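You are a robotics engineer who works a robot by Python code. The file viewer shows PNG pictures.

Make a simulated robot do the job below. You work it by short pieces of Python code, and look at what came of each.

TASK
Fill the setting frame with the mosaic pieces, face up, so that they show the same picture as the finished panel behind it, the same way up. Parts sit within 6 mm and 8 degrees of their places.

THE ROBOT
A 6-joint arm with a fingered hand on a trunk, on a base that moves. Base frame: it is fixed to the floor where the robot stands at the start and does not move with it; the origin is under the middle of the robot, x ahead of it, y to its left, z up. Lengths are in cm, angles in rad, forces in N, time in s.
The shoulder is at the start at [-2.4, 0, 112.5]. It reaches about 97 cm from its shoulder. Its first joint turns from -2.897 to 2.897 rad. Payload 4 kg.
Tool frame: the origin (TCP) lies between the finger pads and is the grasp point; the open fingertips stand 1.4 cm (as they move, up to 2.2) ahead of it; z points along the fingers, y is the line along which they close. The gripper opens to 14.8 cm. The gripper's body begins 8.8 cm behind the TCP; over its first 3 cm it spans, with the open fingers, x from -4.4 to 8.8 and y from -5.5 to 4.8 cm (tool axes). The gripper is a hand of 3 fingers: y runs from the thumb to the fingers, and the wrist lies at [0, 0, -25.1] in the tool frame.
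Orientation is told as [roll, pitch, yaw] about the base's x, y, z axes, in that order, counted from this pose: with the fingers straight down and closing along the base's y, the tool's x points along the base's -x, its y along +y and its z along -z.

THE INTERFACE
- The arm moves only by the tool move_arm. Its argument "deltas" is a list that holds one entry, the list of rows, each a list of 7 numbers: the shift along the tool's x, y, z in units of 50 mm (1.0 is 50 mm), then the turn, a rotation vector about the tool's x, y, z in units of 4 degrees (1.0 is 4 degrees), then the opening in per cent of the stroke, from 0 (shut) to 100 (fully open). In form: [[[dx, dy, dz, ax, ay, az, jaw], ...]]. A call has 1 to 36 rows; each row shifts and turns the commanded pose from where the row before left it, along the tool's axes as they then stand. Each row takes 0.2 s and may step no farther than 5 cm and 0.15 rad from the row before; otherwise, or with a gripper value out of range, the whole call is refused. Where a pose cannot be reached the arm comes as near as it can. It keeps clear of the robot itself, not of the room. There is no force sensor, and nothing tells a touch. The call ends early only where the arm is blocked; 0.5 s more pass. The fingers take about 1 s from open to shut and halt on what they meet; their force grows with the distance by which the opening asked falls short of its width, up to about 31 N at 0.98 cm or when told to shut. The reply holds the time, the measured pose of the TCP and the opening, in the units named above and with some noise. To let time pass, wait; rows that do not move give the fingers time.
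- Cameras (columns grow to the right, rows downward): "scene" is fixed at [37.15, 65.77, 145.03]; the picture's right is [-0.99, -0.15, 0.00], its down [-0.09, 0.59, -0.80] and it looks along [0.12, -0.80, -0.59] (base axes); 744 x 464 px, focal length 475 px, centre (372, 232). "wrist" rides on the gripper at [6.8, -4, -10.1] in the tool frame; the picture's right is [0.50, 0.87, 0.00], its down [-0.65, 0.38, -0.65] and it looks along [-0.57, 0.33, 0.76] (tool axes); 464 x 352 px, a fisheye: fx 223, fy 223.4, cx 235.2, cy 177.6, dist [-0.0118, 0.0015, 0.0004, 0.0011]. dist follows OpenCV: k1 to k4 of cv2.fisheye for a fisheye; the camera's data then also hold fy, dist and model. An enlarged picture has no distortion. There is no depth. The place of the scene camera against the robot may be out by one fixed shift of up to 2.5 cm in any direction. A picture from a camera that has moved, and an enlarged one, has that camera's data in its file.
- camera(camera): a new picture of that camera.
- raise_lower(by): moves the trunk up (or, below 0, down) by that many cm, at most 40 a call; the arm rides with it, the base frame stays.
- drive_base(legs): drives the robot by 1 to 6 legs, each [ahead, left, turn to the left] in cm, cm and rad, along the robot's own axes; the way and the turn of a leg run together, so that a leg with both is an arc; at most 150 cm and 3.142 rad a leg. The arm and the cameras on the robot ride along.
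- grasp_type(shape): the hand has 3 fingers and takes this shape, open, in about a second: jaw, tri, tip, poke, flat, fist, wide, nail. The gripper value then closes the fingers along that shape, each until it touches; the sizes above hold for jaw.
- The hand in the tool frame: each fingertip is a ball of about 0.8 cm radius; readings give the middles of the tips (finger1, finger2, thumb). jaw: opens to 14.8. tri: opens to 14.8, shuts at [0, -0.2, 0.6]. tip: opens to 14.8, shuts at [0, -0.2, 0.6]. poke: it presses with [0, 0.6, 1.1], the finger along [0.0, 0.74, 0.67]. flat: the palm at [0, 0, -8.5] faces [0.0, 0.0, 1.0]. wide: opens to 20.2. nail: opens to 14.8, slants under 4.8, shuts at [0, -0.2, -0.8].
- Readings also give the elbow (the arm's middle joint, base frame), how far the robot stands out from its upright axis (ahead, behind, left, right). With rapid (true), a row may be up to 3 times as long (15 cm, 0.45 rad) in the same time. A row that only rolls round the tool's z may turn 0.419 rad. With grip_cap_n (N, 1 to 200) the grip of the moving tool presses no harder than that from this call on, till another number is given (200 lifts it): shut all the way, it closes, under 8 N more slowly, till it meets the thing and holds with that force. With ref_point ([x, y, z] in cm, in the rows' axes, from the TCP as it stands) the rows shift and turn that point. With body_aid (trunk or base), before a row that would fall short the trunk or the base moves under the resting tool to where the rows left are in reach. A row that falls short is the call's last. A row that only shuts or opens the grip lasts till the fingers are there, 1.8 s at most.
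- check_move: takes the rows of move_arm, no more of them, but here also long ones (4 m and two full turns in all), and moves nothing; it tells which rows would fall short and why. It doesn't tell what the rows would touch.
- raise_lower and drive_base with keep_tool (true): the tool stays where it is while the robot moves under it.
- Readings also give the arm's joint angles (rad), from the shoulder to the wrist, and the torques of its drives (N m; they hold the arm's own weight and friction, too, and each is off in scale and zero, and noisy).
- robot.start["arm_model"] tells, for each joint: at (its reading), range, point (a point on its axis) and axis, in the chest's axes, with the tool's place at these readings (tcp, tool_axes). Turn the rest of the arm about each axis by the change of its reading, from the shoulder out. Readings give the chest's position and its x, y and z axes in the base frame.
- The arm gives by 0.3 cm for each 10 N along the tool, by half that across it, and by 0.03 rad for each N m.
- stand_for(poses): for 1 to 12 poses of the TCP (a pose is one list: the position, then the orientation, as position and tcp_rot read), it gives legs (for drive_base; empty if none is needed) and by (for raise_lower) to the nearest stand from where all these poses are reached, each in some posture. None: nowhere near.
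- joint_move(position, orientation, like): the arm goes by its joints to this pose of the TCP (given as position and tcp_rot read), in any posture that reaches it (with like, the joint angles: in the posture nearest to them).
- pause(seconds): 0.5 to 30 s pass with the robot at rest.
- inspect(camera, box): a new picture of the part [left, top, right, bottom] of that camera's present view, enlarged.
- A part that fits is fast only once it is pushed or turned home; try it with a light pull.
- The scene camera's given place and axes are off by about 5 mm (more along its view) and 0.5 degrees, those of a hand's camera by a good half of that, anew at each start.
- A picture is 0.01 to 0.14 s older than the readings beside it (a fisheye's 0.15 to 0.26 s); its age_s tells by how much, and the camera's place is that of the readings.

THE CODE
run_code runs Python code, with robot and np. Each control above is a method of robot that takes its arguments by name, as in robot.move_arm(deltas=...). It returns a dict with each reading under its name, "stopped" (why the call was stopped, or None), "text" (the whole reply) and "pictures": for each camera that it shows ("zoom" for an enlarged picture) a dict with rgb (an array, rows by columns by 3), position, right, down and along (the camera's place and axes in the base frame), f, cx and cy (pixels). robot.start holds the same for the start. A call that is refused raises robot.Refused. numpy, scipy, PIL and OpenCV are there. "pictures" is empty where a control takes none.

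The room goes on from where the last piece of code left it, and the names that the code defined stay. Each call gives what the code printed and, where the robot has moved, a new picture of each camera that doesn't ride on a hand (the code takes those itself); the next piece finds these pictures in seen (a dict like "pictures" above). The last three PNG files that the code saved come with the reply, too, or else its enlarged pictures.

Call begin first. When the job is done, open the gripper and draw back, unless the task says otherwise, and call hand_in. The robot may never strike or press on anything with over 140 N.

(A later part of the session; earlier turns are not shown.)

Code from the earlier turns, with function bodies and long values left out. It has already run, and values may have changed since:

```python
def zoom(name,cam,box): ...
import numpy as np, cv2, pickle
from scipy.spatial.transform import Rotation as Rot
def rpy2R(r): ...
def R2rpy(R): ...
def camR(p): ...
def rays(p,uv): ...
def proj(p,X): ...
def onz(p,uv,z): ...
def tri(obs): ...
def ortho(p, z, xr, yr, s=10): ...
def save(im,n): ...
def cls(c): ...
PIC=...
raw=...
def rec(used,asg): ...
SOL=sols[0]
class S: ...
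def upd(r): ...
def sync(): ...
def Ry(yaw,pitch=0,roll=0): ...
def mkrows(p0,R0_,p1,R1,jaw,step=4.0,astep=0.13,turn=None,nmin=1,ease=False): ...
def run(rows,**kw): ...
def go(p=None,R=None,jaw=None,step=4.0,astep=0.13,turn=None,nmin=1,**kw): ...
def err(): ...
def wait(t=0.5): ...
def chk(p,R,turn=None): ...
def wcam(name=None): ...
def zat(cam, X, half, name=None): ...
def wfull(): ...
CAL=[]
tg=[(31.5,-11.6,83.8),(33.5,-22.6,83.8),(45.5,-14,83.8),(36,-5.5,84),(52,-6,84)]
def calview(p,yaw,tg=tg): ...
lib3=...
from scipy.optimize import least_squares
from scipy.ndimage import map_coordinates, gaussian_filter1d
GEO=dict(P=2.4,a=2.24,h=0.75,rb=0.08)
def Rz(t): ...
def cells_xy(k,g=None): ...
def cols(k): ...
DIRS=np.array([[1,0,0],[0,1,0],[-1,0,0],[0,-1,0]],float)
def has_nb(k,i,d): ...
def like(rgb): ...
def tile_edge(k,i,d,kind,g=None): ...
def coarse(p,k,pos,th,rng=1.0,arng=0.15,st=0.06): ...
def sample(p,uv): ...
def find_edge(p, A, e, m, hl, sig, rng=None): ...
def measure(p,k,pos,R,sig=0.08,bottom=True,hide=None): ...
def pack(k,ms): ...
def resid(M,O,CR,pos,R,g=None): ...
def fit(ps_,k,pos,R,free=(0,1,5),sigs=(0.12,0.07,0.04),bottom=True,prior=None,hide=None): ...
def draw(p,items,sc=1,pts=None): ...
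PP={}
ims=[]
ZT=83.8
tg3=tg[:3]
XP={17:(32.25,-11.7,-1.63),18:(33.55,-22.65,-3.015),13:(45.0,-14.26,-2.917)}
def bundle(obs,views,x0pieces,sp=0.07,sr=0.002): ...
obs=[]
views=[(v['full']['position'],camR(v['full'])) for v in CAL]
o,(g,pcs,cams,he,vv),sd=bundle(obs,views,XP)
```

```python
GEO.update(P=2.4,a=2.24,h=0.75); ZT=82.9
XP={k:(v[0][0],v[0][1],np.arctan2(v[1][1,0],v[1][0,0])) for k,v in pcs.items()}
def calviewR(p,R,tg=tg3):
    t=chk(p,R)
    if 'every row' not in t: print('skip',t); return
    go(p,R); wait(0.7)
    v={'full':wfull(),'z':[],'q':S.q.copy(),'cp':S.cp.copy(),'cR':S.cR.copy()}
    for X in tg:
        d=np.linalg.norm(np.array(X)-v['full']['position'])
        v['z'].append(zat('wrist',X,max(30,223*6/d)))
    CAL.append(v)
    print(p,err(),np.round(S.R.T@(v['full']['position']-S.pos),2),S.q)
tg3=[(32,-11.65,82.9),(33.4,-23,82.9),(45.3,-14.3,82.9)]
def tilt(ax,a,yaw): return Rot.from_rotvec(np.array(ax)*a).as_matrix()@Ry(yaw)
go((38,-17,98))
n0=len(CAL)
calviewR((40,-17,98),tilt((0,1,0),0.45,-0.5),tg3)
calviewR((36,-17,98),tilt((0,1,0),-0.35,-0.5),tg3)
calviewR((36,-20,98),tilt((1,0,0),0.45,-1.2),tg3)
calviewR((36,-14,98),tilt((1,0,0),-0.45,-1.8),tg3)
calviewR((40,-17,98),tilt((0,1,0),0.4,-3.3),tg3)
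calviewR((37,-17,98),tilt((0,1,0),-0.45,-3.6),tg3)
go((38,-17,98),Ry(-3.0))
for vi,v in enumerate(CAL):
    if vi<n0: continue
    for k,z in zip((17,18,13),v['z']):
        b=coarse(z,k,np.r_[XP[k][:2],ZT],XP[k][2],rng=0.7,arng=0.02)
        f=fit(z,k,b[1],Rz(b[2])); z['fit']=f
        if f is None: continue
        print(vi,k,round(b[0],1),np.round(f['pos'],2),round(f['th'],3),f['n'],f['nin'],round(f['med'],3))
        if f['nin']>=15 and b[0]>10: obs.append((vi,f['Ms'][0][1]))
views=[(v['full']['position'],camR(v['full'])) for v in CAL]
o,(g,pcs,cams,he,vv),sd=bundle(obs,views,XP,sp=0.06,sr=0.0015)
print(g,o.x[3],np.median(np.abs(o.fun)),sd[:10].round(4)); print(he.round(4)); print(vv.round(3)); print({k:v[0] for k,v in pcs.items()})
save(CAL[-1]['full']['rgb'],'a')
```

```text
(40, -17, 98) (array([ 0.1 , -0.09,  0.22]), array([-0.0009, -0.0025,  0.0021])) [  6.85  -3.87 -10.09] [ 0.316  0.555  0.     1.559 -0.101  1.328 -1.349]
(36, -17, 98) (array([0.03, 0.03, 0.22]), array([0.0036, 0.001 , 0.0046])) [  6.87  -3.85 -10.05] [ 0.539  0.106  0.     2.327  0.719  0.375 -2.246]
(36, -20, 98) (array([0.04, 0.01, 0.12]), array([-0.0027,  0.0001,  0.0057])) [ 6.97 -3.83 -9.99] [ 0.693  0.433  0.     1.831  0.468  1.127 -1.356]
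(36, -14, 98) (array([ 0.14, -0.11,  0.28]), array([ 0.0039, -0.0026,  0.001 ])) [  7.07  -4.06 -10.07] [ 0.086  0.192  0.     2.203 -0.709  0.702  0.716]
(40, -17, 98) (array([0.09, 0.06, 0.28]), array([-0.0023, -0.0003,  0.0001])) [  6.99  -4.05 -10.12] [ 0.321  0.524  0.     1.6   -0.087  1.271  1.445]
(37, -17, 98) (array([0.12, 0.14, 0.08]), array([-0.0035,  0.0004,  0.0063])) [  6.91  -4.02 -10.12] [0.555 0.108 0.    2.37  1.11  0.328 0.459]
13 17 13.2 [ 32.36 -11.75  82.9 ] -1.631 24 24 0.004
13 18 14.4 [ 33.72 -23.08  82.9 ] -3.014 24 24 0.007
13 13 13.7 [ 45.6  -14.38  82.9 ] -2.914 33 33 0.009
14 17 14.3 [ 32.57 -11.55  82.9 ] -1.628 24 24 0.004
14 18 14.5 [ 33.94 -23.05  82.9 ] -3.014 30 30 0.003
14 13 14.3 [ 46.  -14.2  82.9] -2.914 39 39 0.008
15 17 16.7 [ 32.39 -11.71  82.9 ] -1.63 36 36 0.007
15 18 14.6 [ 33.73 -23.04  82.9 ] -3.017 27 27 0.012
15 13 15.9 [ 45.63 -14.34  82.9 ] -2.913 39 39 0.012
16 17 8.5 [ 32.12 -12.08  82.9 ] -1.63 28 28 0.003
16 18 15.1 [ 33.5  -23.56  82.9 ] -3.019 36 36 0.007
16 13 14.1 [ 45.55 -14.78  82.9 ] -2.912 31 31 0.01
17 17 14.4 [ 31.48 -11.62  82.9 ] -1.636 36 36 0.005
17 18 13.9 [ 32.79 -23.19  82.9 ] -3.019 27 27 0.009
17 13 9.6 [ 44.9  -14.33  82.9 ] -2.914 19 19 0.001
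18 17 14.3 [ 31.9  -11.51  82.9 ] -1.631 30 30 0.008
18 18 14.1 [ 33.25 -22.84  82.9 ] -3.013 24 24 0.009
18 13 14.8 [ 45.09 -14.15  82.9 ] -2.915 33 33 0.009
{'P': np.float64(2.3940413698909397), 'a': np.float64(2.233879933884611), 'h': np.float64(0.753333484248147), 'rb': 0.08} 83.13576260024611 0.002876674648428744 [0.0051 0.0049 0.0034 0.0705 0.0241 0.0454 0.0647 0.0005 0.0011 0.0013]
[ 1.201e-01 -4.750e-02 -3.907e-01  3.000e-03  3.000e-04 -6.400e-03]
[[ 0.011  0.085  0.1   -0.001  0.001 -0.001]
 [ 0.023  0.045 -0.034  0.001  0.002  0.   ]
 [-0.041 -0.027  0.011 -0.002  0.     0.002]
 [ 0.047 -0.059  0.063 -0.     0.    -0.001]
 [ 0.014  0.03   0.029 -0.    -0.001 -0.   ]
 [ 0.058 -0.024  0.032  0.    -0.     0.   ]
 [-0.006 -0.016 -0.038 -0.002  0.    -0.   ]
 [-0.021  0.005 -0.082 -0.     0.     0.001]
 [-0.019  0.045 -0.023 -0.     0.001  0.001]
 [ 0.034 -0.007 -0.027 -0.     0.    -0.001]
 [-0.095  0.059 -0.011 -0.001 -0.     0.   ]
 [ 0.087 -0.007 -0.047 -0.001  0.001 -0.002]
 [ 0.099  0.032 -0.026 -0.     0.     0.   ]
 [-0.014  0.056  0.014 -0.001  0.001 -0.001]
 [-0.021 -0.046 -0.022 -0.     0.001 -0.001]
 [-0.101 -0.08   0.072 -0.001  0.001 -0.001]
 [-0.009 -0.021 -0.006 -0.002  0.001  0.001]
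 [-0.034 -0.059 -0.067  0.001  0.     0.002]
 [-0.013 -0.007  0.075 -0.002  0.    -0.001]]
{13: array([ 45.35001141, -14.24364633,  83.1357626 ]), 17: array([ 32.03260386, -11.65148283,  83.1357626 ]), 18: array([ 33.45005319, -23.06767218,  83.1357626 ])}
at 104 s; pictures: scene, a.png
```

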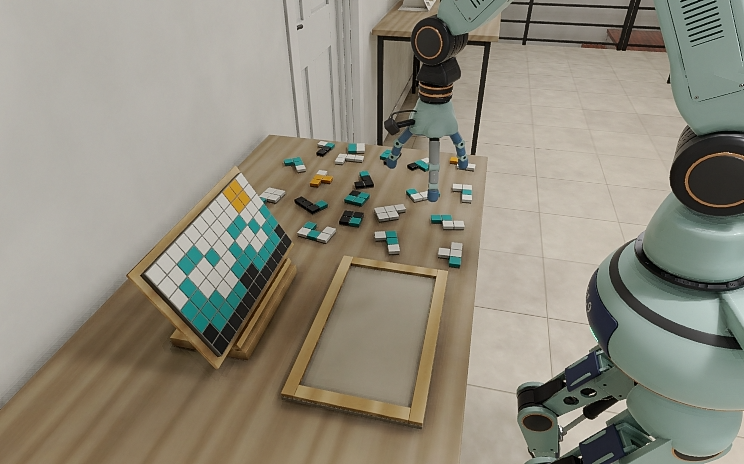

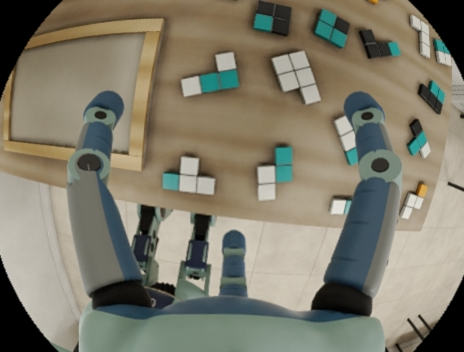

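```python
HE=he.copy(); ZT=83.1
# mean given camera pose in tool frame
wp=np.array([v['full']['tR'].T@(v['full']['position']-v['full']['tp']) for v in CAL]); 
wr=Rot.from_matrix([v['full']['tR'].T@camR(v['full']) for v in CAL]); wRm=wr.mean().as_matrix()
print(wp.mean(0),wp.std(0),(wr*wr.mean().inv()).as_rotvec().std(0))
WP=wp.mean(0)+wRm@he[:3]; WR=wRm@Rot.from_rotvec(he[3:]).as_matrix(); print(WP)
E=[]
for v,(O,CR) in zip(CAL,cams):
    Rt=CR@WR.T; pt=O-Rt@WP
    e=np.r_[pt-v['cp'],pt-v['full']['tp'],Rot.from_matrix(Rt@v['cR'].T).as_rotvec()*100,Rot.from_matrix(Rt@v['full']['tR'].T).as_rotvec()*100]
    E.append(e); print(np.round(e,2))
E=np.array(E); print(E.mean(0).round(2)); print(E.std(0).round(2))
for i in range(4):
    wait(0.5); p=wcam(); print(S.pos,S.r['tcp_rot'],p['position'],p['along'])
```

```text
[  6.88912607  -3.98269404 -10.08693974] [0.08583802 0.09483397 0.06379631] [0.00145946 0.0012663  0.00177797]
[  7.2015441   -4.02440744 -10.35144619]
[ 0.1   0.09  0.18  0.1  -0.02  0.02 -0.43 -0.09  0.1  -0.06  0.16  0.  ]
[ 0.22  0.04  0.16  0.13 -0.02  0.01  0.14  0.07  0.23  0.22  0.34  0.13]
[ 0.06  0.02  0.11  0.15  0.   -0.07 -0.33 -0.2   0.02 -0.03 -0.08  0.12]
[ 0.11 -0.03  0.14  0.1   0.01  0.04  0.34 -0.26  0.23  0.1   0.06 -0.07]
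[ 0.1   0.08  0.16 -0.08  0.06 -0.02 -0.11 -0.57  0.38 -0.12 -0.03 -0.3 ]
[ 0.24  0.07  0.1   0.03 -0.06 -0.07 -0.13 -0.15  0.55  0.1   0.21 -0.13]
[ 0.23 -0.08  0.11  0.12  0.03  0.06  0.18  0.26  0.08  0.03  0.13  0.2 ]
[ 0.04 -0.07  0.14 -0.07  0.13 -0.03  0.24  0.01  0.43  0.14  0.02  0.24]
[ 0.01 -0.05  0.18 -0.08 -0.   -0.05 -0.19 -0.43  0.31 -0.04 -0.05  0.01]
[ 0.21  0.12  0.28  0.01 -0.09 -0.05  0.04 -0.44 -0.15  0.19  0.26  0.25]
[ 0.12  0.25  0.06  0.02  0.04  0.08  0.1  -0.29  0.07 -0.09 -0.04  0.07]
[ 0.15  0.14  0.2   0.05  0.04  0.06  0.34  0.35  0.16 -0.08  0.07 -0.14]
[ 0.17  0.07  0.2   0.01  0.06  0.04 -0.13  0.38  0.32 -0.23 -0.02 -0.08]
[ 0.16  0.03  0.2   0.06  0.12 -0.02 -0.22 -0.23  0.24 -0.12  0.03  0.03]
[ 0.1   0.07  0.19  0.07  0.04 -0.03  0.1   0.06  0.4  -0.27 -0.04 -0.05]
[ 0.05  0.06  0.17  0.01  0.05  0.05 -0.47 -0.05  0.53 -0.21 -0.06 -0.04]
[ 0.12  0.03  0.2  -0.02  0.14 -0.08  0.21 -0.62  0.05 -0.18 -0.36 -0.05]
[ 0.17  0.08  0.18  0.08  0.02 -0.1  -0.05 -0.14 -0.16  0.18 -0.1  -0.17]
[ 0.14  0.13  0.2   0.02 -0.01  0.12 -0.57 -0.1   0.59 -0.21 -0.15 -0.04]
[ 0.13  0.05  0.17  0.04  0.03 -0.   -0.05 -0.13  0.23 -0.04  0.02 -0.  ]
[0.06 0.08 0.05 0.07 0.06 0.06 0.26 0.27 0.22 0.15 0.15 0.14]
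[ 38.15 -17.02  98.18] [0.002, 0.001, -3.003] [ 44.39 -12.14 108.31] [-0.5141 -0.4028 -0.7572]
[ 38.15 -17.02  98.18] [0.002, 0.003, -3.003] [ 44.39 -12.14 108.31] [-0.514  -0.4026 -0.7574]
[ 38.15 -17.02  98.18] [0.002, 0.003, -3.003] [ 44.4  -12.14 108.31] [-0.514  -0.4026 -0.7574]
[ 38.15 -17.02  98.18] [0.002, 0.003, -3.003] [ 44.4  -12.14 108.31] [-0.514  -0.4026 -0.7574]
at 106 s; pictures: scene
```

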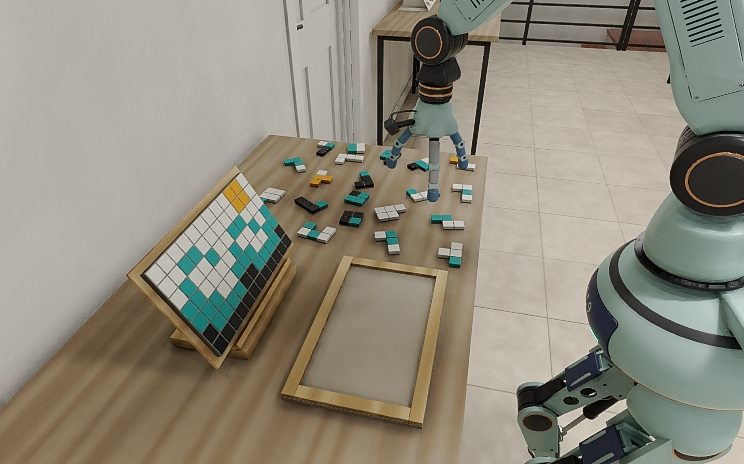

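```python
lib4 = r'''
def fixcam(p,cam):
    if cam=='wrist':
        CR=camR(p); O=p['position']+CR@HE[:3]; CR=CR@Rot.from_rotvec(HE[3:]).as_matrix()
    else:
        CR=Rot.from_rotvec(SE[3:]).as_matrix()@camR(p); O=p['position']+SE[:3]
    setcam(p,O,CR); return p
def setcam(p,O,CR):
    p['position']=np.array(O,float); p['right'],p['down'],p['along']=CR.T.copy()
def wfull(name=None):
    p=robot.camera(camera='wrist')['pictures']['wrist']; p=fixcam(dict(p),'wrist'); p['cam']='wrist'
    if name: save(p['rgb'],name)
    return p
def zat(cam,X,rad,name=None):
    # enlarged picture round world point X, about rad cm each way
    if cam=='scene': pc=S.scene
    else:
        pc=dict(S.wr); setcam(pc,S.pos+S.R@WP,S.R@WR)
    X=np.array(X,float); u,v=proj(pc,X); half=pc['f']*rad/np.linalg.norm(X-pc['position'])
    hx=half*(744/464 if cam=='scene' else 1)
    W,Hh=(744,464) if cam=='scene' else (464,352)
    u=np.clip(u,hx,W-hx); v=np.clip(v,half,Hh-half)
    r=robot.inspect(camera=cam,box=[float(u-hx),float(v-half),float(u+hx),float(v+half)]); p=dict(r['pictures']['zoom'])
    fixcam(p,cam); p['cam']=cam
    if name: save(p['rgb'],name)
    return p
'''
open('lib4.py','w').write(lib4); exec(lib4)
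SE=np.zeros(6)
S.cp=S.cp+np.array([.13,.05,.17]); S.cR=Rot.from_rotvec([-.0005,-.0013,.0023]).as_matrix()@S.cR
FV=[]
def fview(p,yaw):
    go(p,Ry(yaw)); wait(0.6)
    v={'full':wfull(),'z':[]}
    for X in [(36,-4,83.4),(52,-4,83.4),(54,24,83.4),(38,24,83.4),(45,10,83.4)]:
        v['z'].append(zat('wrist',X,8))
    FV.append(v); print(err(),S.q)
go((38,-10,104),Ry(-2.0))
fview((42,10,104),-0.52)
fview((44,8,104),-2.1)
fview((42,10,106),-3.66)
fview((44,12,104),-5.0)
save(np.vstack([np.hstack([cv2.resize(z['rgb'],(300,300)) for z in v['z']]) for v in FV]),'b')
save(np.hstack([ortho(v['full'],83.4,(25,65),(-15,35),10) for v in FV[:3]]),'a')
```

```text
(array([ 0.02, -0.05, -0.09]), array([ 0.0027,  0.0007, -0.002 ])) [-0.23   0.197  0.     1.888 -0.035  0.927 -0.799]
(array([-0.02, -0.12,  0.03]), array([-0.0004,  0.0014,  0.002 ])) [-0.18   0.236  0.     1.829 -0.031  0.949  0.723]
(array([ 0.02, -0.01,  0.08]), array([-0.0017,  0.001 , -0.0022])) [-0.237  0.173  0.     1.857 -0.038  0.984  2.347]
(array([-0.94, -1.13,  1.13]), array([1.120e-02, 6.000e-04, 6.788e-01])) [-0.244  0.216  0.     1.826 -0.026  0.974  3.005]
at 120 s; pictures: scene, b.png, a.png
```

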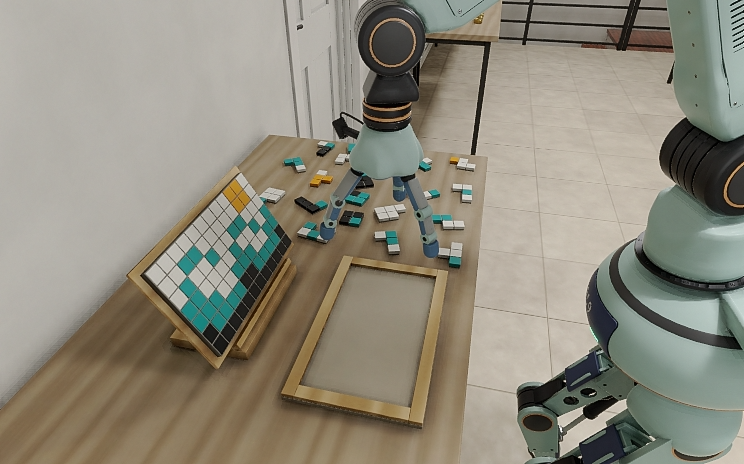

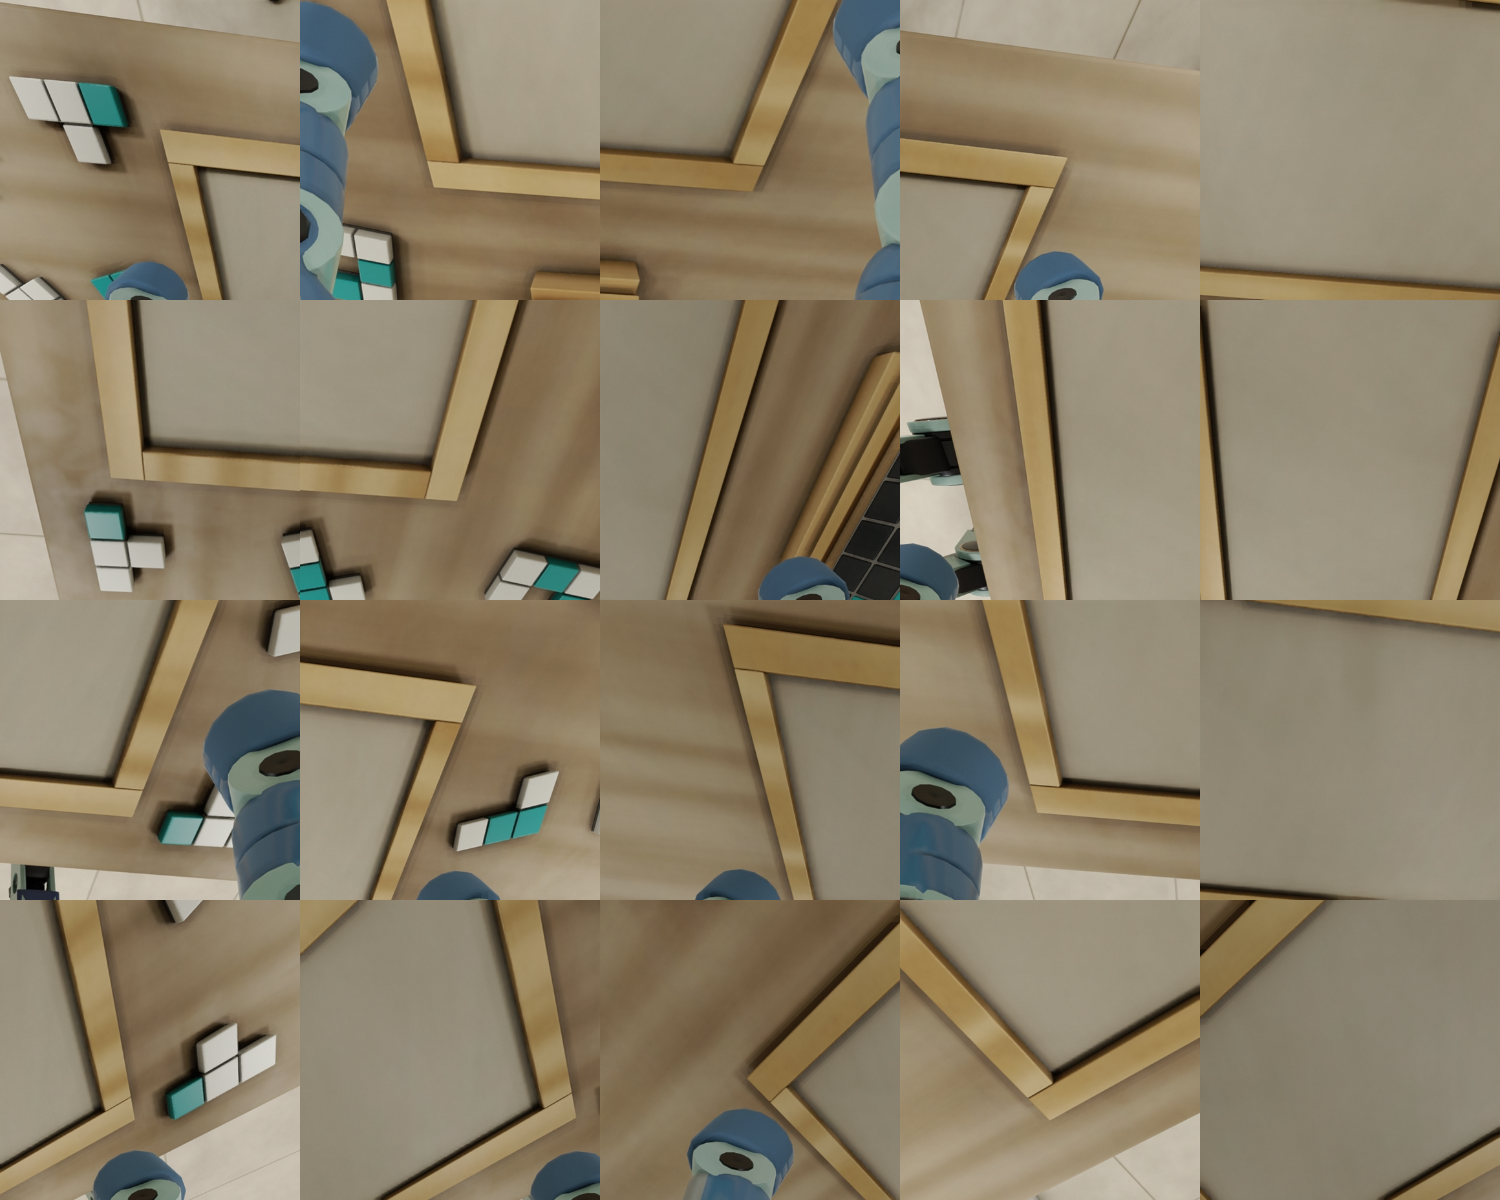

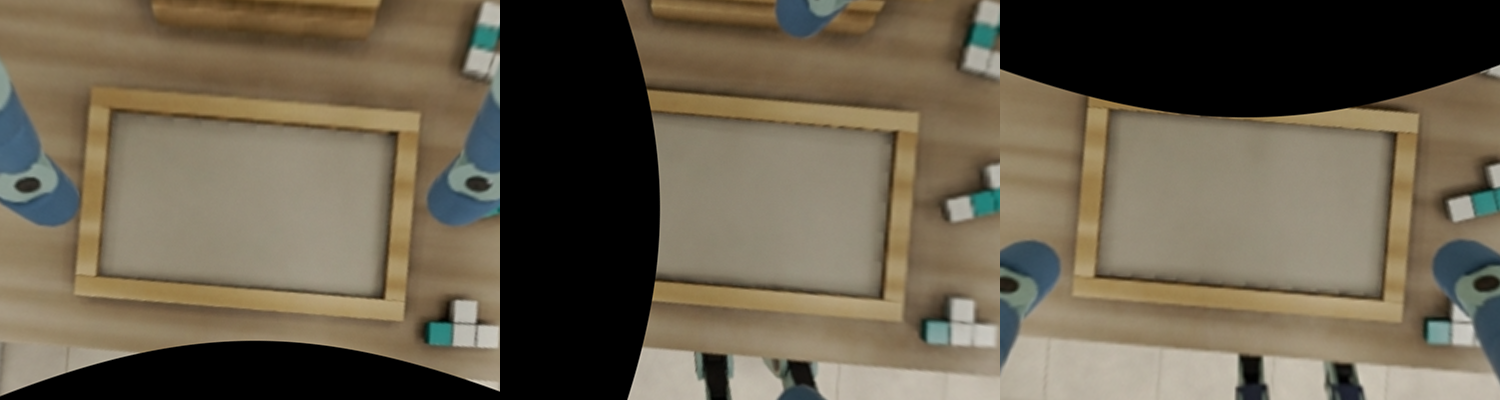

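```python
lib5 = r'''
def run(rows,**kw):
    for i in range(0,len(rows),36):
        r=upd(robot.move_arm(deltas=[rows[i:i+36]],**kw))
        if r['stopped'] or 'short' in r['text']:
            print('STOPPED',r['text']); sync(); raise RuntimeError('stopped')
    return r
def yaw_now():
    # unwrapped yaw from the joints: yaw ~ -(q7+q1)-1.62
    y=R2rpy(S.cR)[2]; est=-(S.q[6]+S.q[0])-1.62
    return y+2*np.pi*np.round((est-y)/(2*np.pi))
def goy(p,yaw,jaw=None,step=4.0,astep=0.13,check=True,**kw):
    # tool straight down; yaw unwrapped
    p=S.cp.copy() if p is None else np.array(p,float)
    y0=yaw_now(); yaw=y0 if yaw is None else yaw
    if jaw is not None: S.jaw=jaw
    nseg=int(np.ceil(abs(yaw-y0)/2.5+1e-9)); rows=[]; cp,cR=S.cp,S.cR
    for i in range(nseg):
        t=(i+1)/nseg; p1=S.cp+(p-S.cp)*t; R1=Ry(y0+(yaw-y0)*t)
        rows+=mkrows(cp,cR,p1,R1,S.jaw,step,astep); cp,cR=p1,R1
    if check:
        rr=[];a,b=S.cp,S.cR
        for i in range(nseg):
            t=(i+1)/nseg; p1=S.cp+(p-S.cp)*t; R1=Ry(y0+(yaw-y0)*t)
            rr+=mkrows(a,b,p1,R1,S.jaw,10,0.4); a,b=p1,R1
        t=robot.check_move(deltas=[rr])['text']
        if 'every row is in reach' not in t: print(t); raise RuntimeError('reach')
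    r=run(rows,**kw); S.cp=cp; S.cR=cR
    return r
def resync():
    # after free-air rest: set the commanded estimate from the readings
    wait(0.5); p=wfull(); Rt=camR(p)@WR.T; pt=p['position']-Rt@WP
    S.cp=(pt+S.pos)/2; S.cR=Rot.from_matrix([Rt,S.R]).mean().as_matrix()
'''
open('lib5.py','w').write(lib5); exec(lib5)
print(S.r['text'])
resync(); print(yaw_now())
goy((42,10,104),-3.0); print(err(), yaw_now())
```

```text
clock: 120.3
position: [43.06, 10.87, 105.13]
tcp_rot: [0.0, -0.011, 1.962]
width: 14.67
shape: jaw
fingertips: [[7.02, 4.08, 0.64], [-7.12, 4.12, 0.58], [-0.03, -8.19, 0.62]]
joint angles: [-0.244, 0.216, 0.0, 1.826, -0.026, 0.974, 3.005]
joint torques: [-1.13, -15.71, -0.84, -4.46, -0.21, -0.09, 0.13]
elbow: [13.5, 3.05, 146.69]
trunk travel left (down, up): [-27.5, 4.2]
robot x, y, heading: [0.04, -0.06, 0.001]
stands out: [52.0, 27.8, 35.7, 26.0]
chest position: [-5.49, 0.02, 112.88]
chest axes: [[0.9912, 0.0, -0.1322], [0.0, 1.0, 0.0], [0.1322, 0.0, 0.9912]]
-4.320748282184337
(array([-0.06, -0.16, -0.05]), array([-0.0021,  0.0007, -0.003 ])) -3.0
at 123 s; pictures: scene
```

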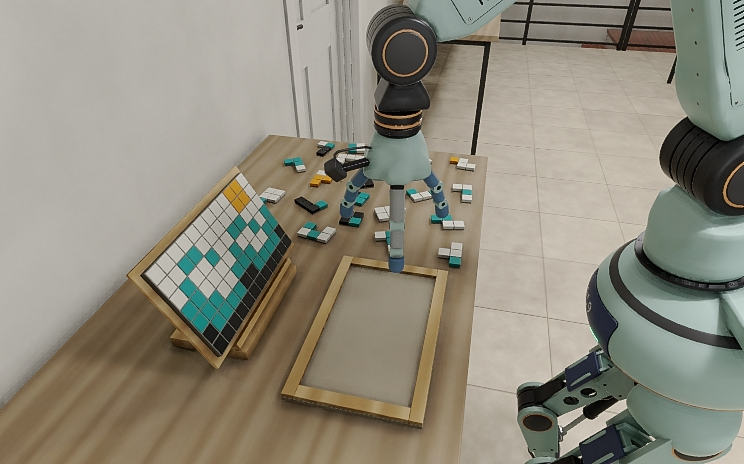

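```python
lib6 = r'''
FR=dict(x=44.7,y=10.2,th=-0.075,W=17.0,L=29.0,rw=2.0,zt=83.5,zf=82.4,rb=0.08)
def fr_line(d,kind,F):
    # kind 0 inner top, 1 inner bottom, 2 outer top; returns point, along, outward(from the centre), radius
    R=Rz(F['th']); n=DIRS[d]@R.T; e=DIRS[(d+1)%4]@R.T; h=np.where(np.asarray(d)%2==0,F['W'],F['L'])/2
    kind=np.asarray(kind)
    off=h+np.where(kind==0,F['rb'],np.where(kind==1,0,F['rw']-F['rb'])); z=np.where(kind==1,F['zf'],F['zt']-F['rb'])
    A=np.array([F['x'],F['y'],0])+n*off[...,None]+np.array([0,0,1.])*z[...,None]
    return A,e,n,np.where(kind==1,0,F['rb'])
def fr_measure(p,sig=0.1,kinds=(0,1,2),F=None,hide=None):
    F=F or FR; O=p['position']; CR=camR(p); out=[]
    for d in range(4):
        hl=(F['L'] if d%2==0 else F['W'])/2
        for kind in kinds:
            A0,e,n,rb=fr_line(d,kind,F)
            ext=hl+(1.2 if kind==2 else -1.2)
            for u in np.arange(-ext,ext+.01,1.0):
                A=A0+e*u; v=A-O; v/=np.linalg.norm(v); fa=n@v
                if kind==0 and fa>-0.03: continue
                if kind==1 and fa<0.15: continue
                if kind==2 and fa<0.03: continue
                if v@CR[:,2]<0.3: continue
                m=np.cross(v,e); m/=np.linalg.norm(m)
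                ref={0:-n+[0,0,1],1:-n+[0,0,-1],2:n+[0,0,1]}[kind]
                if m@ref<0: m=-m
                E=A+m*rb
                if hide is not None and hide(E): continue
                f=find_edge(p,E,e,m,0.4,sig)
                if f is None: continue
                ss,pr,gr,px=f
                if kind==1: gs=gr@np.array([.1,.2,.7])
                else: gs=-gr@np.array([.7,.3,-.5])
                sc=gs*np.exp(-.5*(ss/(1.5*sig))**2); j=sc.argmax()
                while 0<j<len(ss)-1 and gs[j+1]>gs[j]: j+=1
                while 0<j<len(ss)-1 and gs[j-1]>gs[j]: j-=1
                if j==0 or j==len(ss)-1 or gs[j]*max(px,0.02)<3: continue
                den=gs[j-1]-2*gs[j]+gs[j+1]; off=ss[j]+(ss[1]-ss[0])*(0.5*(gs[j-1]-gs[j+1])/den if den<0 else 0)
                r_,g_,b_=sample(p,proj(p,(E+m*(off-max(0.15,2.5*px)))[None]+np.linspace(-.3,.3,3)[:,None]*e)).mean(0)
                if kind!=1 and not(r_>120 and .35<b_/r_<.72 and .72<g_/r_<.9): continue
                if kind==1 and b_>.75*r_: continue
                r_,g_,b_=sample(p,proj(p,(E+m*(off+max(0.15,2.5*px)))[None]+np.linspace(-.3,.3,3)[:,None]*e)).mean(0)
                if b_>r_+5: continue
                X=E+m*off; ray=X-O; ray/=np.linalg.norm(ray)
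                out.append((0,d,kind,np.sign(np.cross(ray,e)@m),CR.T@ray,proj(p,X),px))
    return pack(0,out)
def fr_resid(M,O,CR,F=None):
    F=F or FR; A,e,n,rb=fr_line(M['d'],M['kind'],F); ray=M['ray']@CR.T
    nn=np.cross(ray,e); nn/=np.linalg.norm(nn,axis=1)[:,None]
    return -((A-O)*nn).sum(1)*M['sg']-rb
def target(k):
    c=np.array(SOL[k][1],float).mean(0); q=np.array([(3-c[0])*2.4,(5.5-c[1])*2.4,0])
    return np.array([FR['x'],FR['y'],FR['zf']+HP])+Rz(FR['th'])@q
'''
open('lib6.py','w').write(lib6); exec(lib6)
HP=1.1
keys=['x','y','th','W','L','rw','zt','zf']
V=[[z for z in v['z']] for v in FV]
for vi in range(6):
    V.append([fixcam(dict(z),'wrist') for z in CAL[vi]['z']])
for it,sig in enumerate([0.25,0.15,0.08,0.05]):
    ob=[];pob=[]
    for vi,zs in enumerate(V):
        for z in zs:
            M=fr_measure(z,sig)
            if M is not None: ob.append((vi,M))
            if it>=2:
                for k in (17,13):
                    f=fit(z,k,pcs[k][0],pcs[k][1],sigs=(0.1,0.05))
                    if f and f['nin']>20: pob.append((vi,f['Ms'][0][1]))
    def unp(x):
        F=dict(FR); F.update(zip(keys,x[:8])); vv=x[8:].reshape(-1,6)
        return F,[(zs[0]['position']+d[:3],Rot.from_rotvec(d[3:]).as_matrix()@camR(zs[0])) for zs,d in zip(V,vv)],vv
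    def f(x):
        F,cm,vv=unp(x)
        return np.concatenate([fr_resid(M,*cm[vi],F)/np.maximum(1,M['px']/.025) for vi,M in ob]+[resid(M,*cm[vi],*pcs[M['k']],g) for vi,M in pob]+[(vv/np.array([.06]*3+[.0015]*3)).ravel()*0.02])
    o=least_squares(f,np.r_[[FR[k] for k in keys],np.zeros(6*len(V))],loss='soft_l1',f_scale=0.03,x_scale='jac')
    F,cm,vv=unp(o.x); FR.update(F); print({k:round(float(v),4) for k,v in F.items()},np.median(np.abs(o.fun)),len(o.fun),len(pob))
    print(np.sqrt(np.diag(np.linalg.inv(o.jac.T@o.jac)))[:8]*.02)
for d in range(4):
    for kind in range(3):
        r=np.concatenate([fr_resid(M,*cm[vi])[(M['d']==d)&(M['kind']==kind)] for vi,M in ob]); print(d,kind,len(r),np.median(r).round(3) if len(r) else None, r.std().round(3) if len(r) else None)
ims=[]
for z in V[0][:4]+V[2][:4]:
    M=fr_measure(z,0.05); ims.append(draw(z,[],1,M['uv'] if M else None))
save(np.vstack([np.hstack(ims[:4]),np.hstack(ims[4:])]),'a')
```

```text
{'x': 44.6083, 'y': 10.2741, 'th': -0.0814, 'W': 16.5086, 'L': 28.6276, 'rw': 2.2571, 'zt': 83.4266, 'zf': 82.9823, 'rb': 0.08} 0.01701642824669282 886 0
[0.03668084 0.04345046 0.00082053 0.04330451 0.06691728 0.01743688
 0.07523388 0.0756737 ]
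{'x': 44.5778, 'y': 10.3004, 'th': -0.0813, 'W': 16.3784, 'L': 28.6191, 'rw': 2.371, 'zt': 83.287, 'zf': 83.0052, 'rb': 0.08} 0.01918950358369693 884 0
[0.03938903 0.04456382 0.00074983 0.04775087 0.07432238 0.02066272
 0.08682019 0.08510826]
{'x': 44.5988, 'y': 10.322, 'th': -0.0806, 'W': 16.7017, 'L': 28.8198, 'rw': 2.1118, 'zt': 83.5274, 'zf': 82.7668, 'rb': 0.08} 0.00980480758068035 1507 21
[0.00961077 0.01284776 0.00053037 0.01860448 0.02495983 0.01216091
 0.01465335 0.01965471]
{'x': 44.5965, 'y': 10.2993, 'th': -0.0804, 'W': 16.721, 'L': 28.7736, 'rw': 2.1003, 'zt': 83.5327, 'zf': 82.8022, 'rb': 0.08} 0.008285884115339863 1524 21
[0.00915004 0.01229242 0.00049584 0.01742287 0.02291416 0.01107467
 0.01371331 0.01711846]
0 0 0 None None
0 1 75 -0.018 0.099
0 2 137 -0.008 0.03
1 0 0 None None
1 1 60 -0.035 0.066
1 2 70 -0.013 0.013
2 0 25 -0.073 0.015
2 1 110 0.129 0.094
2 2 99 0.024 0.024
3 0 87 -0.008 0.017
3 1 76 0.004 0.049
3 2 92 -0.012 0.009
at 123 s; pictures: a.png
```

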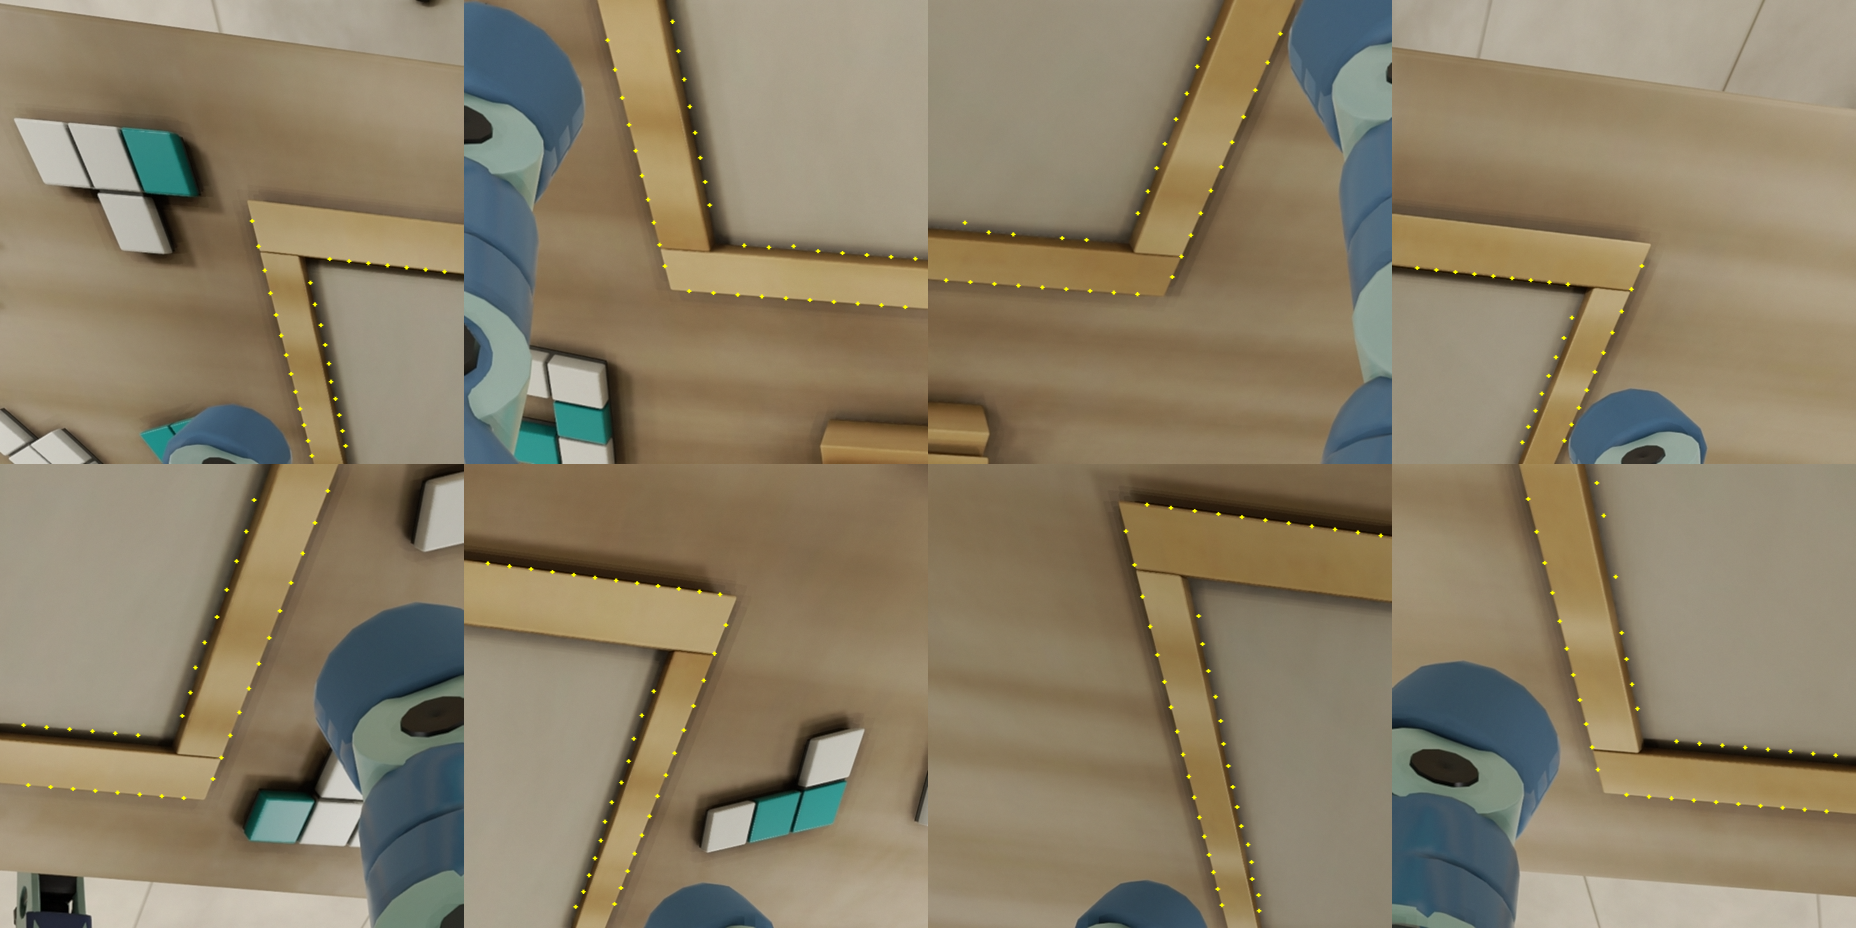

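```python
def fview2(p,yaw,pts):
    goy(p,yaw); wait(0.6)
    zs=[zat('wrist',X,6) for X in pts]; V.append(zs); print(err(),S.q)
C=[(35.2,-3.4,83.5),(52,-4.8,83.5),(54.3,24,83.5),(37.4,25.4,83.5)]
mid=[tuple((np.array(C[i])+np.array(C[(i+1)%4]))/2) for i in range(4)]
fview2((45,24,95),-2.2,[C[2],C[3],mid[2],mid[1],mid[3]])
fview2((36,23,95),-1.3,[C[2],C[3],mid[2],mid[1],mid[3]])
fview2((35,10,95),-0.6,[C[0],C[3],mid[3],mid[1],C[1],C[2]])
fview2((35,-3,95),0.3,[C[0],C[1],mid[3],mid[0],(32,-11.6,83),(45.3,-14.2,83)])
fview2((44,-4,95),0.9,[C[0],C[1],mid[3],mid[0],mid[1]])
goy((42,0,100),-0.6)
FR.update(W=16.95,L=28.95,rw=2.0,zf=82.45)
keys=['x','y','th','W','L','rw','zt']
for it,sig in enumerate([0.12,0.06]):
    ob=[];pob=[]
    for vi,zs in enumerate(V):
        for z in zs:
            M=fr_measure(z,sig,kinds=(0,2))
            if M is not None: ob.append((vi,M))
            for k in (17,13):
                f=fit(z,k,pcs[k][0],pcs[k][1],sigs=(0.1,0.05))
                if f and f['nin']>20: pob.append((vi,f['Ms'][0][1]))
    def unp(x):
        F=dict(FR); F.update(zip(keys,x[:7])); vv=x[7:].reshape(-1,6)
        return F,[(zs[0]['position']+d[:3],Rot.from_rotvec(d[3:]).as_matrix()@camR(zs[0])) for zs,d in zip(V,vv)],vv
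    def f(x):
        F,cm,vv=unp(x)
        return np.concatenate([fr_resid(M,*cm[vi],F)/np.maximum(1,M['px']/.025) for vi,M in ob]+[resid(M,*cm[vi],*pcs[M['k']],g) for vi,M in pob]+[(vv/np.array([.06]*3+[.0015]*3)).ravel()*0.02])
    o=least_squares(f,np.r_[[FR[k] for k in keys],np.zeros(6*len(V))],loss='soft_l1',f_scale=0.03,x_scale='jac')
    F,cm,vv=unp(o.x); FR.update(F); print({k:round(float(v),4) for k,v in F.items()},np.median(np.abs(o.fun)),len(o.fun),len(pob))
    print(np.sqrt(np.diag(np.linalg.inv(o.jac.T@o.jac)))[:7]*.02)
for d in range(4):
    for kind in (0,2):
        r=np.concatenate([fr_resid(M,*cm[vi])[(M['d']==d)&(M['kind']==kind)] for vi,M in ob]); print(d,kind,len(r),np.median(r).round(3) if len(r) else None, r.std().round(3) if len(r) else None)
print(vv.round(3))
ims=[]
for z in V[-5][:3]+V[-2][:3]:
    M=fr_measure(z,0.05,(0,2)); ims.append(draw(z,[],1,M['uv'] if M else None))
save(np.vstack([np.hstack(ims[:3]),np.hstack(ims[3:])]),'a')
```

```text
(array([-0.08, -0.22, -0.04]), array([-0.003,  0.001,  0.   ])) [-0.478  0.51   0.     1.684 -0.086  0.833  1.164]
(array([-0.16, -0.07, -0.21]), array([-0.0024, -0.0027, -0.005 ])) [-0.555  0.346  0.     2.002 -0.115  0.684  0.372]
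(array([-0.05,  0.04, -0.13]), array([ 0.0028,  0.0041, -0.002 ])) [-0.267  0.218  0.     2.203 -0.059  0.595 -0.654]
(array([ 0.09, -0.21, -0.09]), array([ 0.0013,  0.0025, -0.005 ])) [ 0.087  0.194  0.     2.239  0.023  0.579 -1.97 ]
(array([ 0.04,  0.02, -0.07]), array([ 0.0038, -0.0017, -0.004 ])) [ 0.091  0.361  0.     1.936  0.023  0.71  -2.574]
{'x': 44.5634, 'y': 10.2961, 'th': -0.0803, 'W': 16.8648, 'L': 28.8363, 'rw': 1.9926, 'zt': 83.6193, 'zf': 82.45, 'rb': 0.08} 0.0026535600440497566 1624 22
[0.0077391  0.00998049 0.00038093 0.01241463 0.01834785 0.01051292
 0.01340263]
{'x': 44.5635, 'y': 10.296, 'th': -0.0803, 'W': 16.8647, 'L': 28.8365, 'rw': 1.9926, 'zt': 83.6195, 'zf': 82.45, 'rb': 0.08} 0.002671079067697521 1631 22
[0.00773119 0.00994501 0.00037876 0.01236862 0.01828248 0.01036708
 0.01320989]
0 0 0 None None
0 2 246 -0.0 0.005
1 0 54 0.0 0.003
1 2 81 0.001 0.007
2 0 103 0.0 0.006
2 2 151 0.001 0.005
3 0 141 -0.001 0.006
3 2 107 -0.0 0.003
[[-0.1   -0.072 -0.04  -0.001 -0.     0.   ]
 [-0.143 -0.083 -0.049  0.     0.002  0.001]
 [ 0.011 -0.046 -0.106 -0.002  0.     0.001]
 [ 0.001  0.003  0.053 -0.     0.001  0.   ]
 [-0.01   0.048  0.1    0.001 -0.    -0.001]
 [-0.016  0.058 -0.05   0.     0.    -0.   ]
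 [-0.038 -0.047  0.023 -0.001  0.001  0.002]
 [ 0.028 -0.03   0.061 -0.001 -0.    -0.   ]
 [ 0.012  0.014  0.018  0.    -0.    -0.   ]
 [ 0.049 -0.015  0.032 -0.    -0.001  0.   ]
 [-0.078 -0.005 -0.047 -0.001  0.001 -0.001]
 [-0.104 -0.032 -0.007  0.001  0.001  0.   ]
 [-0.01  -0.113  0.06   0.     0.    -0.001]
 [-0.075 -0.08   0.081  0.    -0.     0.   ]
 [ 0.072 -0.107 -0.003  0.    -0.001 -0.   ]]
at 138 s; pictures: scene, a.png
```

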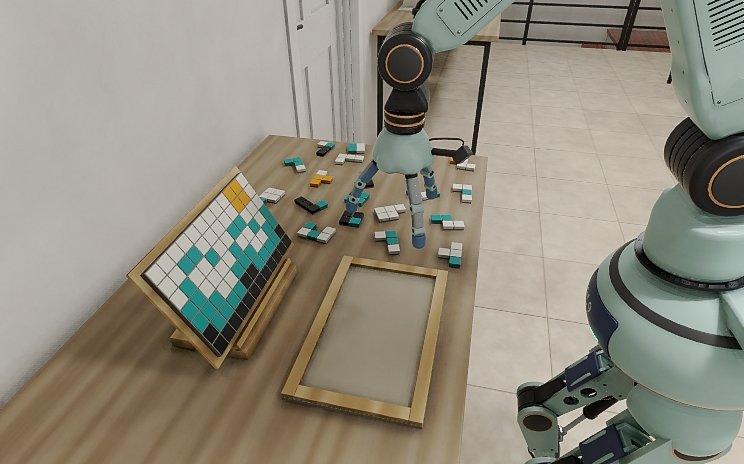

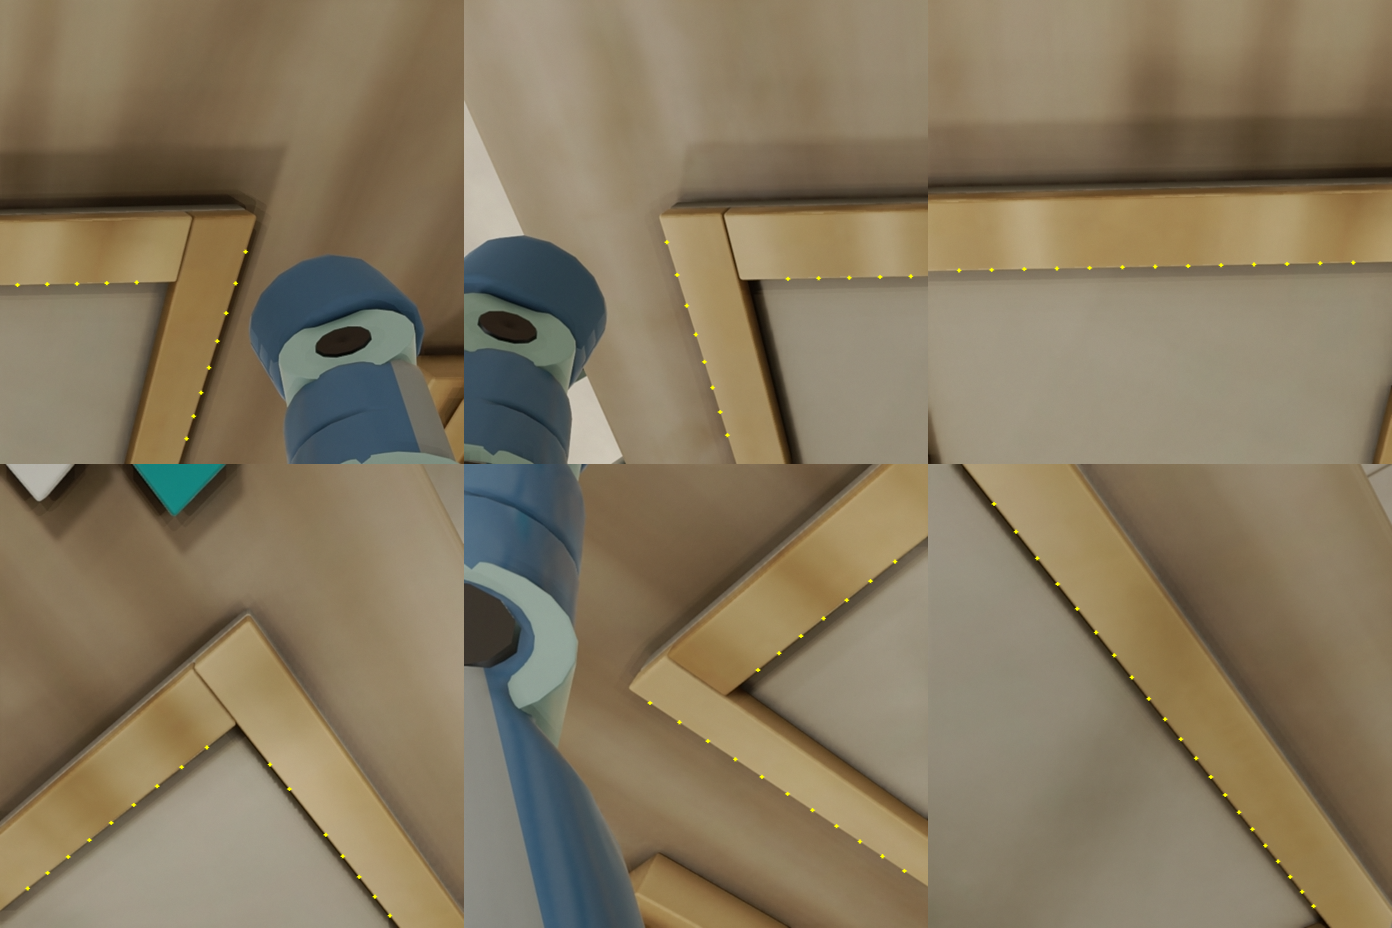

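```python
FR.update(W=16.9,L=28.9,rw=2.0,zt=83.58,x=44.58,y=10.34)
ZT=83.09
goy((22,-30,114),-1.0)
SE=np.zeros(6)
SZ=[zat('scene',X,7) for X in C+mid]+[zat('scene',pcs[k][0],6) for k in (17,18,13)]
# initial shift from the first scene estimate
d0=np.mean([pcs[k][0]-PP[k][0] for k in (17,18,13)],0); print(d0)
SE[:3]=d0
for z in SZ: fixcam(z,'scene')
cur=SE.copy()
SP={}
for k in PP: SP[k]=zat('scene',PP[k][0]+d0,6)
PE={}
for k in PP:
    b=coarse(SP[k],k,np.r_[(PP[k][0]+d0)[:2],ZT],PP[k][1],rng=0.8,arng=0.1); f=fit(SP[k],k,b[1],Rz(b[2]))
    PE[k]=(f['pos'],f['R']); print(k,round(b[0],1),f['pos'].round(2),round(f['th'],3),f['n'],f['nin'],round(f['med'],3))
allz=SZ+list(SP.values())
for it,sig in enumerate([0.3,0.15,0.06]):
    ob=[M for M in (fr_measure(z,sig,(0,2)) for z in SZ[:8]) if M is not None]
    pob={}
    for k in PP:
        f=fit(SP[k],k,*PE[k]); PE[k]=(f['pos'],f['R']); pob[k]=f['Ms'][0][1]
    O=SZ[0]['position']; CR=camR(SZ[0]); ks=[k for k in PP if k not in pcs]
    def f(x):
        O1=O+x[:3]; C1=Rot.from_rotvec(x[3:6]).as_matrix()@CR
        r=[fr_resid(M,O1,C1)*.5 for M in ob]+[resid(pob[k],O1,C1,np.r_[pcs[k][0][:2],ZT],pcs[k][1]) for k in pcs]
        r+=[resid(pob[k],O1,C1,PE[k][0]+[x[6+3*i],x[7+3*i],0],Rz(x[8+3*i])@PE[k][1]) for i,k in enumerate(ks)]
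        return np.concatenate(r+[x[:6]*np.array([.002]*3+[.3]*3)])
    o=least_squares(f,np.zeros(6+3*len(ks)),loss='soft_l1',f_scale=.04,x_scale='jac'); x=o.x
    print(x[:6].round(4),np.median(np.abs(o.fun)))
    for i,k in enumerate(ks): PE[k]=(PE[k][0]+[x[6+3*i],x[7+3*i],0],Rz(x[8+3*i])@PE[k][1])
    for k in pcs: PE[k]=(np.r_[pcs[k][0][:2],ZT],pcs[k][1])
    for z in allz: setcam(z,O+x[:3],Rot.from_rotvec(x[3:6]).as_matrix()@CR)
SE=np.r_[SZ[0]['position']-S.scene['position'],Rot.from_matrix(camR(SZ[0])@camR(S.scene).T).as_rotvec()]; print(SE)
ims=[]
for k in PP:
    f=fit(SP[k],k,*PE[k]); PE[k]=(f['pos'],f['R']); print(k,f['pos'].round(2),round(f['th'],3),f['n'],f['nin'],round(f['med'],3))
    ims.append(draw(SP[k],[(k,*PE[k])])[70:400,170:570])
save(np.vstack([np.hstack(ims[i:i+4]) for i in range(0,20,4)]),'a')
```

```text
[ 0.10493711 -0.08879092 -0.6642374 ]
1 12.8 [ 76.28 -27.73  83.09] 2.901 35 35 0.003
2 13.6 [ 74.45 -44.71  83.09] 2.052 30 30 0.009
3 12.2 [ 68.9  -55.12  83.09] -1.855 21 21 0.004
4 12.8 [ 65.53 -25.49  83.09] -2.22 18 18 0.003
5 14.7 [ 66.   -37.95  83.09] -0.113 37 37 0.003
6 14.1 [ 61.1  -49.72  83.09] -1.648 27 27 0.006
7 14.8 [ 59.9  -56.4   83.09] -1.401 39 39 0.008
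8 14.3 [ 61.54 -14.88  83.09] 1.304 41 41 0.006
9 13.2 [ 54.86 -21.45  83.09] 3.05 21 21 0.005
10 14.0 [ 55.13 -30.13  83.09] 2.853 36 35 0.006
11 12.6 [ 54.62 -38.63  83.09] -1.188 14 14 0.003
12 12.2 [ 49.65 -52.56  83.09] -0.327 20 20 0.005
13 13.9 [ 45.42 -14.39  83.09] -2.912 24 24 0.003
14 13.6 [ 46.74 -25.07  83.09] -1.172 30 30 0.004
15 14.3 [ 39.7  -33.87  83.09] -1.035 33 33 0.007
16 13.5 [ 40.88 -49.2   83.09] -2.372 28 28 0.004
17 15.9 [ 31.98 -11.78  83.09] -1.633 39 39 0.01
18 14.3 [ 33.33 -23.25  83.09] -3.009 27 27 0.007
19 14.5 [ 29.38 -36.77  83.09] -1.588 32 32 0.005
20 14.7 [ 29.81 -51.44  83.09] 1.398 33 33 0.004
[-0.8725 -0.2348 -0.9971 -0.0056 -0.0053  0.0071] 0.0033665853555568774
[-0.001   0.0001  0.0039  0.      0.      0.    ] 0.0033803283183635457
[-0.0011 -0.0002  0.0009  0.     -0.      0.    ] 0.00336923486064393
[-0.76967809 -0.32363179 -1.65660467 -0.00553043 -0.00531127  0.00712415]
1 [ 76.22 -27.62  83.09] 2.909 35 35 0.002
2 [ 74.57 -44.68  83.09] 2.055 30 30 0.002
3 [ 69.12 -55.18  83.09] -1.845 21 21 0.006
4 [ 65.49 -25.36  83.09] -2.221 18 18 0.002
5 [ 66.06 -37.86  83.09] -0.104 37 37 0.002
6 [ 61.27 -49.69  83.09] -1.642 27 27 0.002
7 [ 60.14 -56.42  83.09] -1.394 39 39 0.006
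8 [ 61.4  -14.73  83.09] 1.308 41 41 0.004
9 [ 54.79 -21.3   83.09] 3.056 21 21 0.004
10 [ 55.15 -30.    83.09] 2.86 36 36 0.006
11 [ 54.73 -38.54  83.09] -1.183 14 14 0.007
12 [ 49.88 -52.53  83.09] -0.317 20 20 0.007
13 [ 45.38 -14.24  83.09] -2.908 24 24 0.003
14 [ 46.77 -24.92  83.09] -1.166 30 30 0.001
15 [ 39.84 -33.73  83.09] -1.035 33 33 0.004
16 [ 41.13 -49.11  83.09] -2.366 28 28 0.005
17 [ 32.03 -11.63  83.09] -1.627 39 39 0.002
18 [ 33.45 -23.09  83.09] -3.01 27 27 0.004
19 [ 29.63 -36.61  83.09] -1.585 32 31 0.002
20 [ 30.13 -51.32  83.09] 1.397 33 33 0.005
at 140 s; pictures: scene, a.png
```

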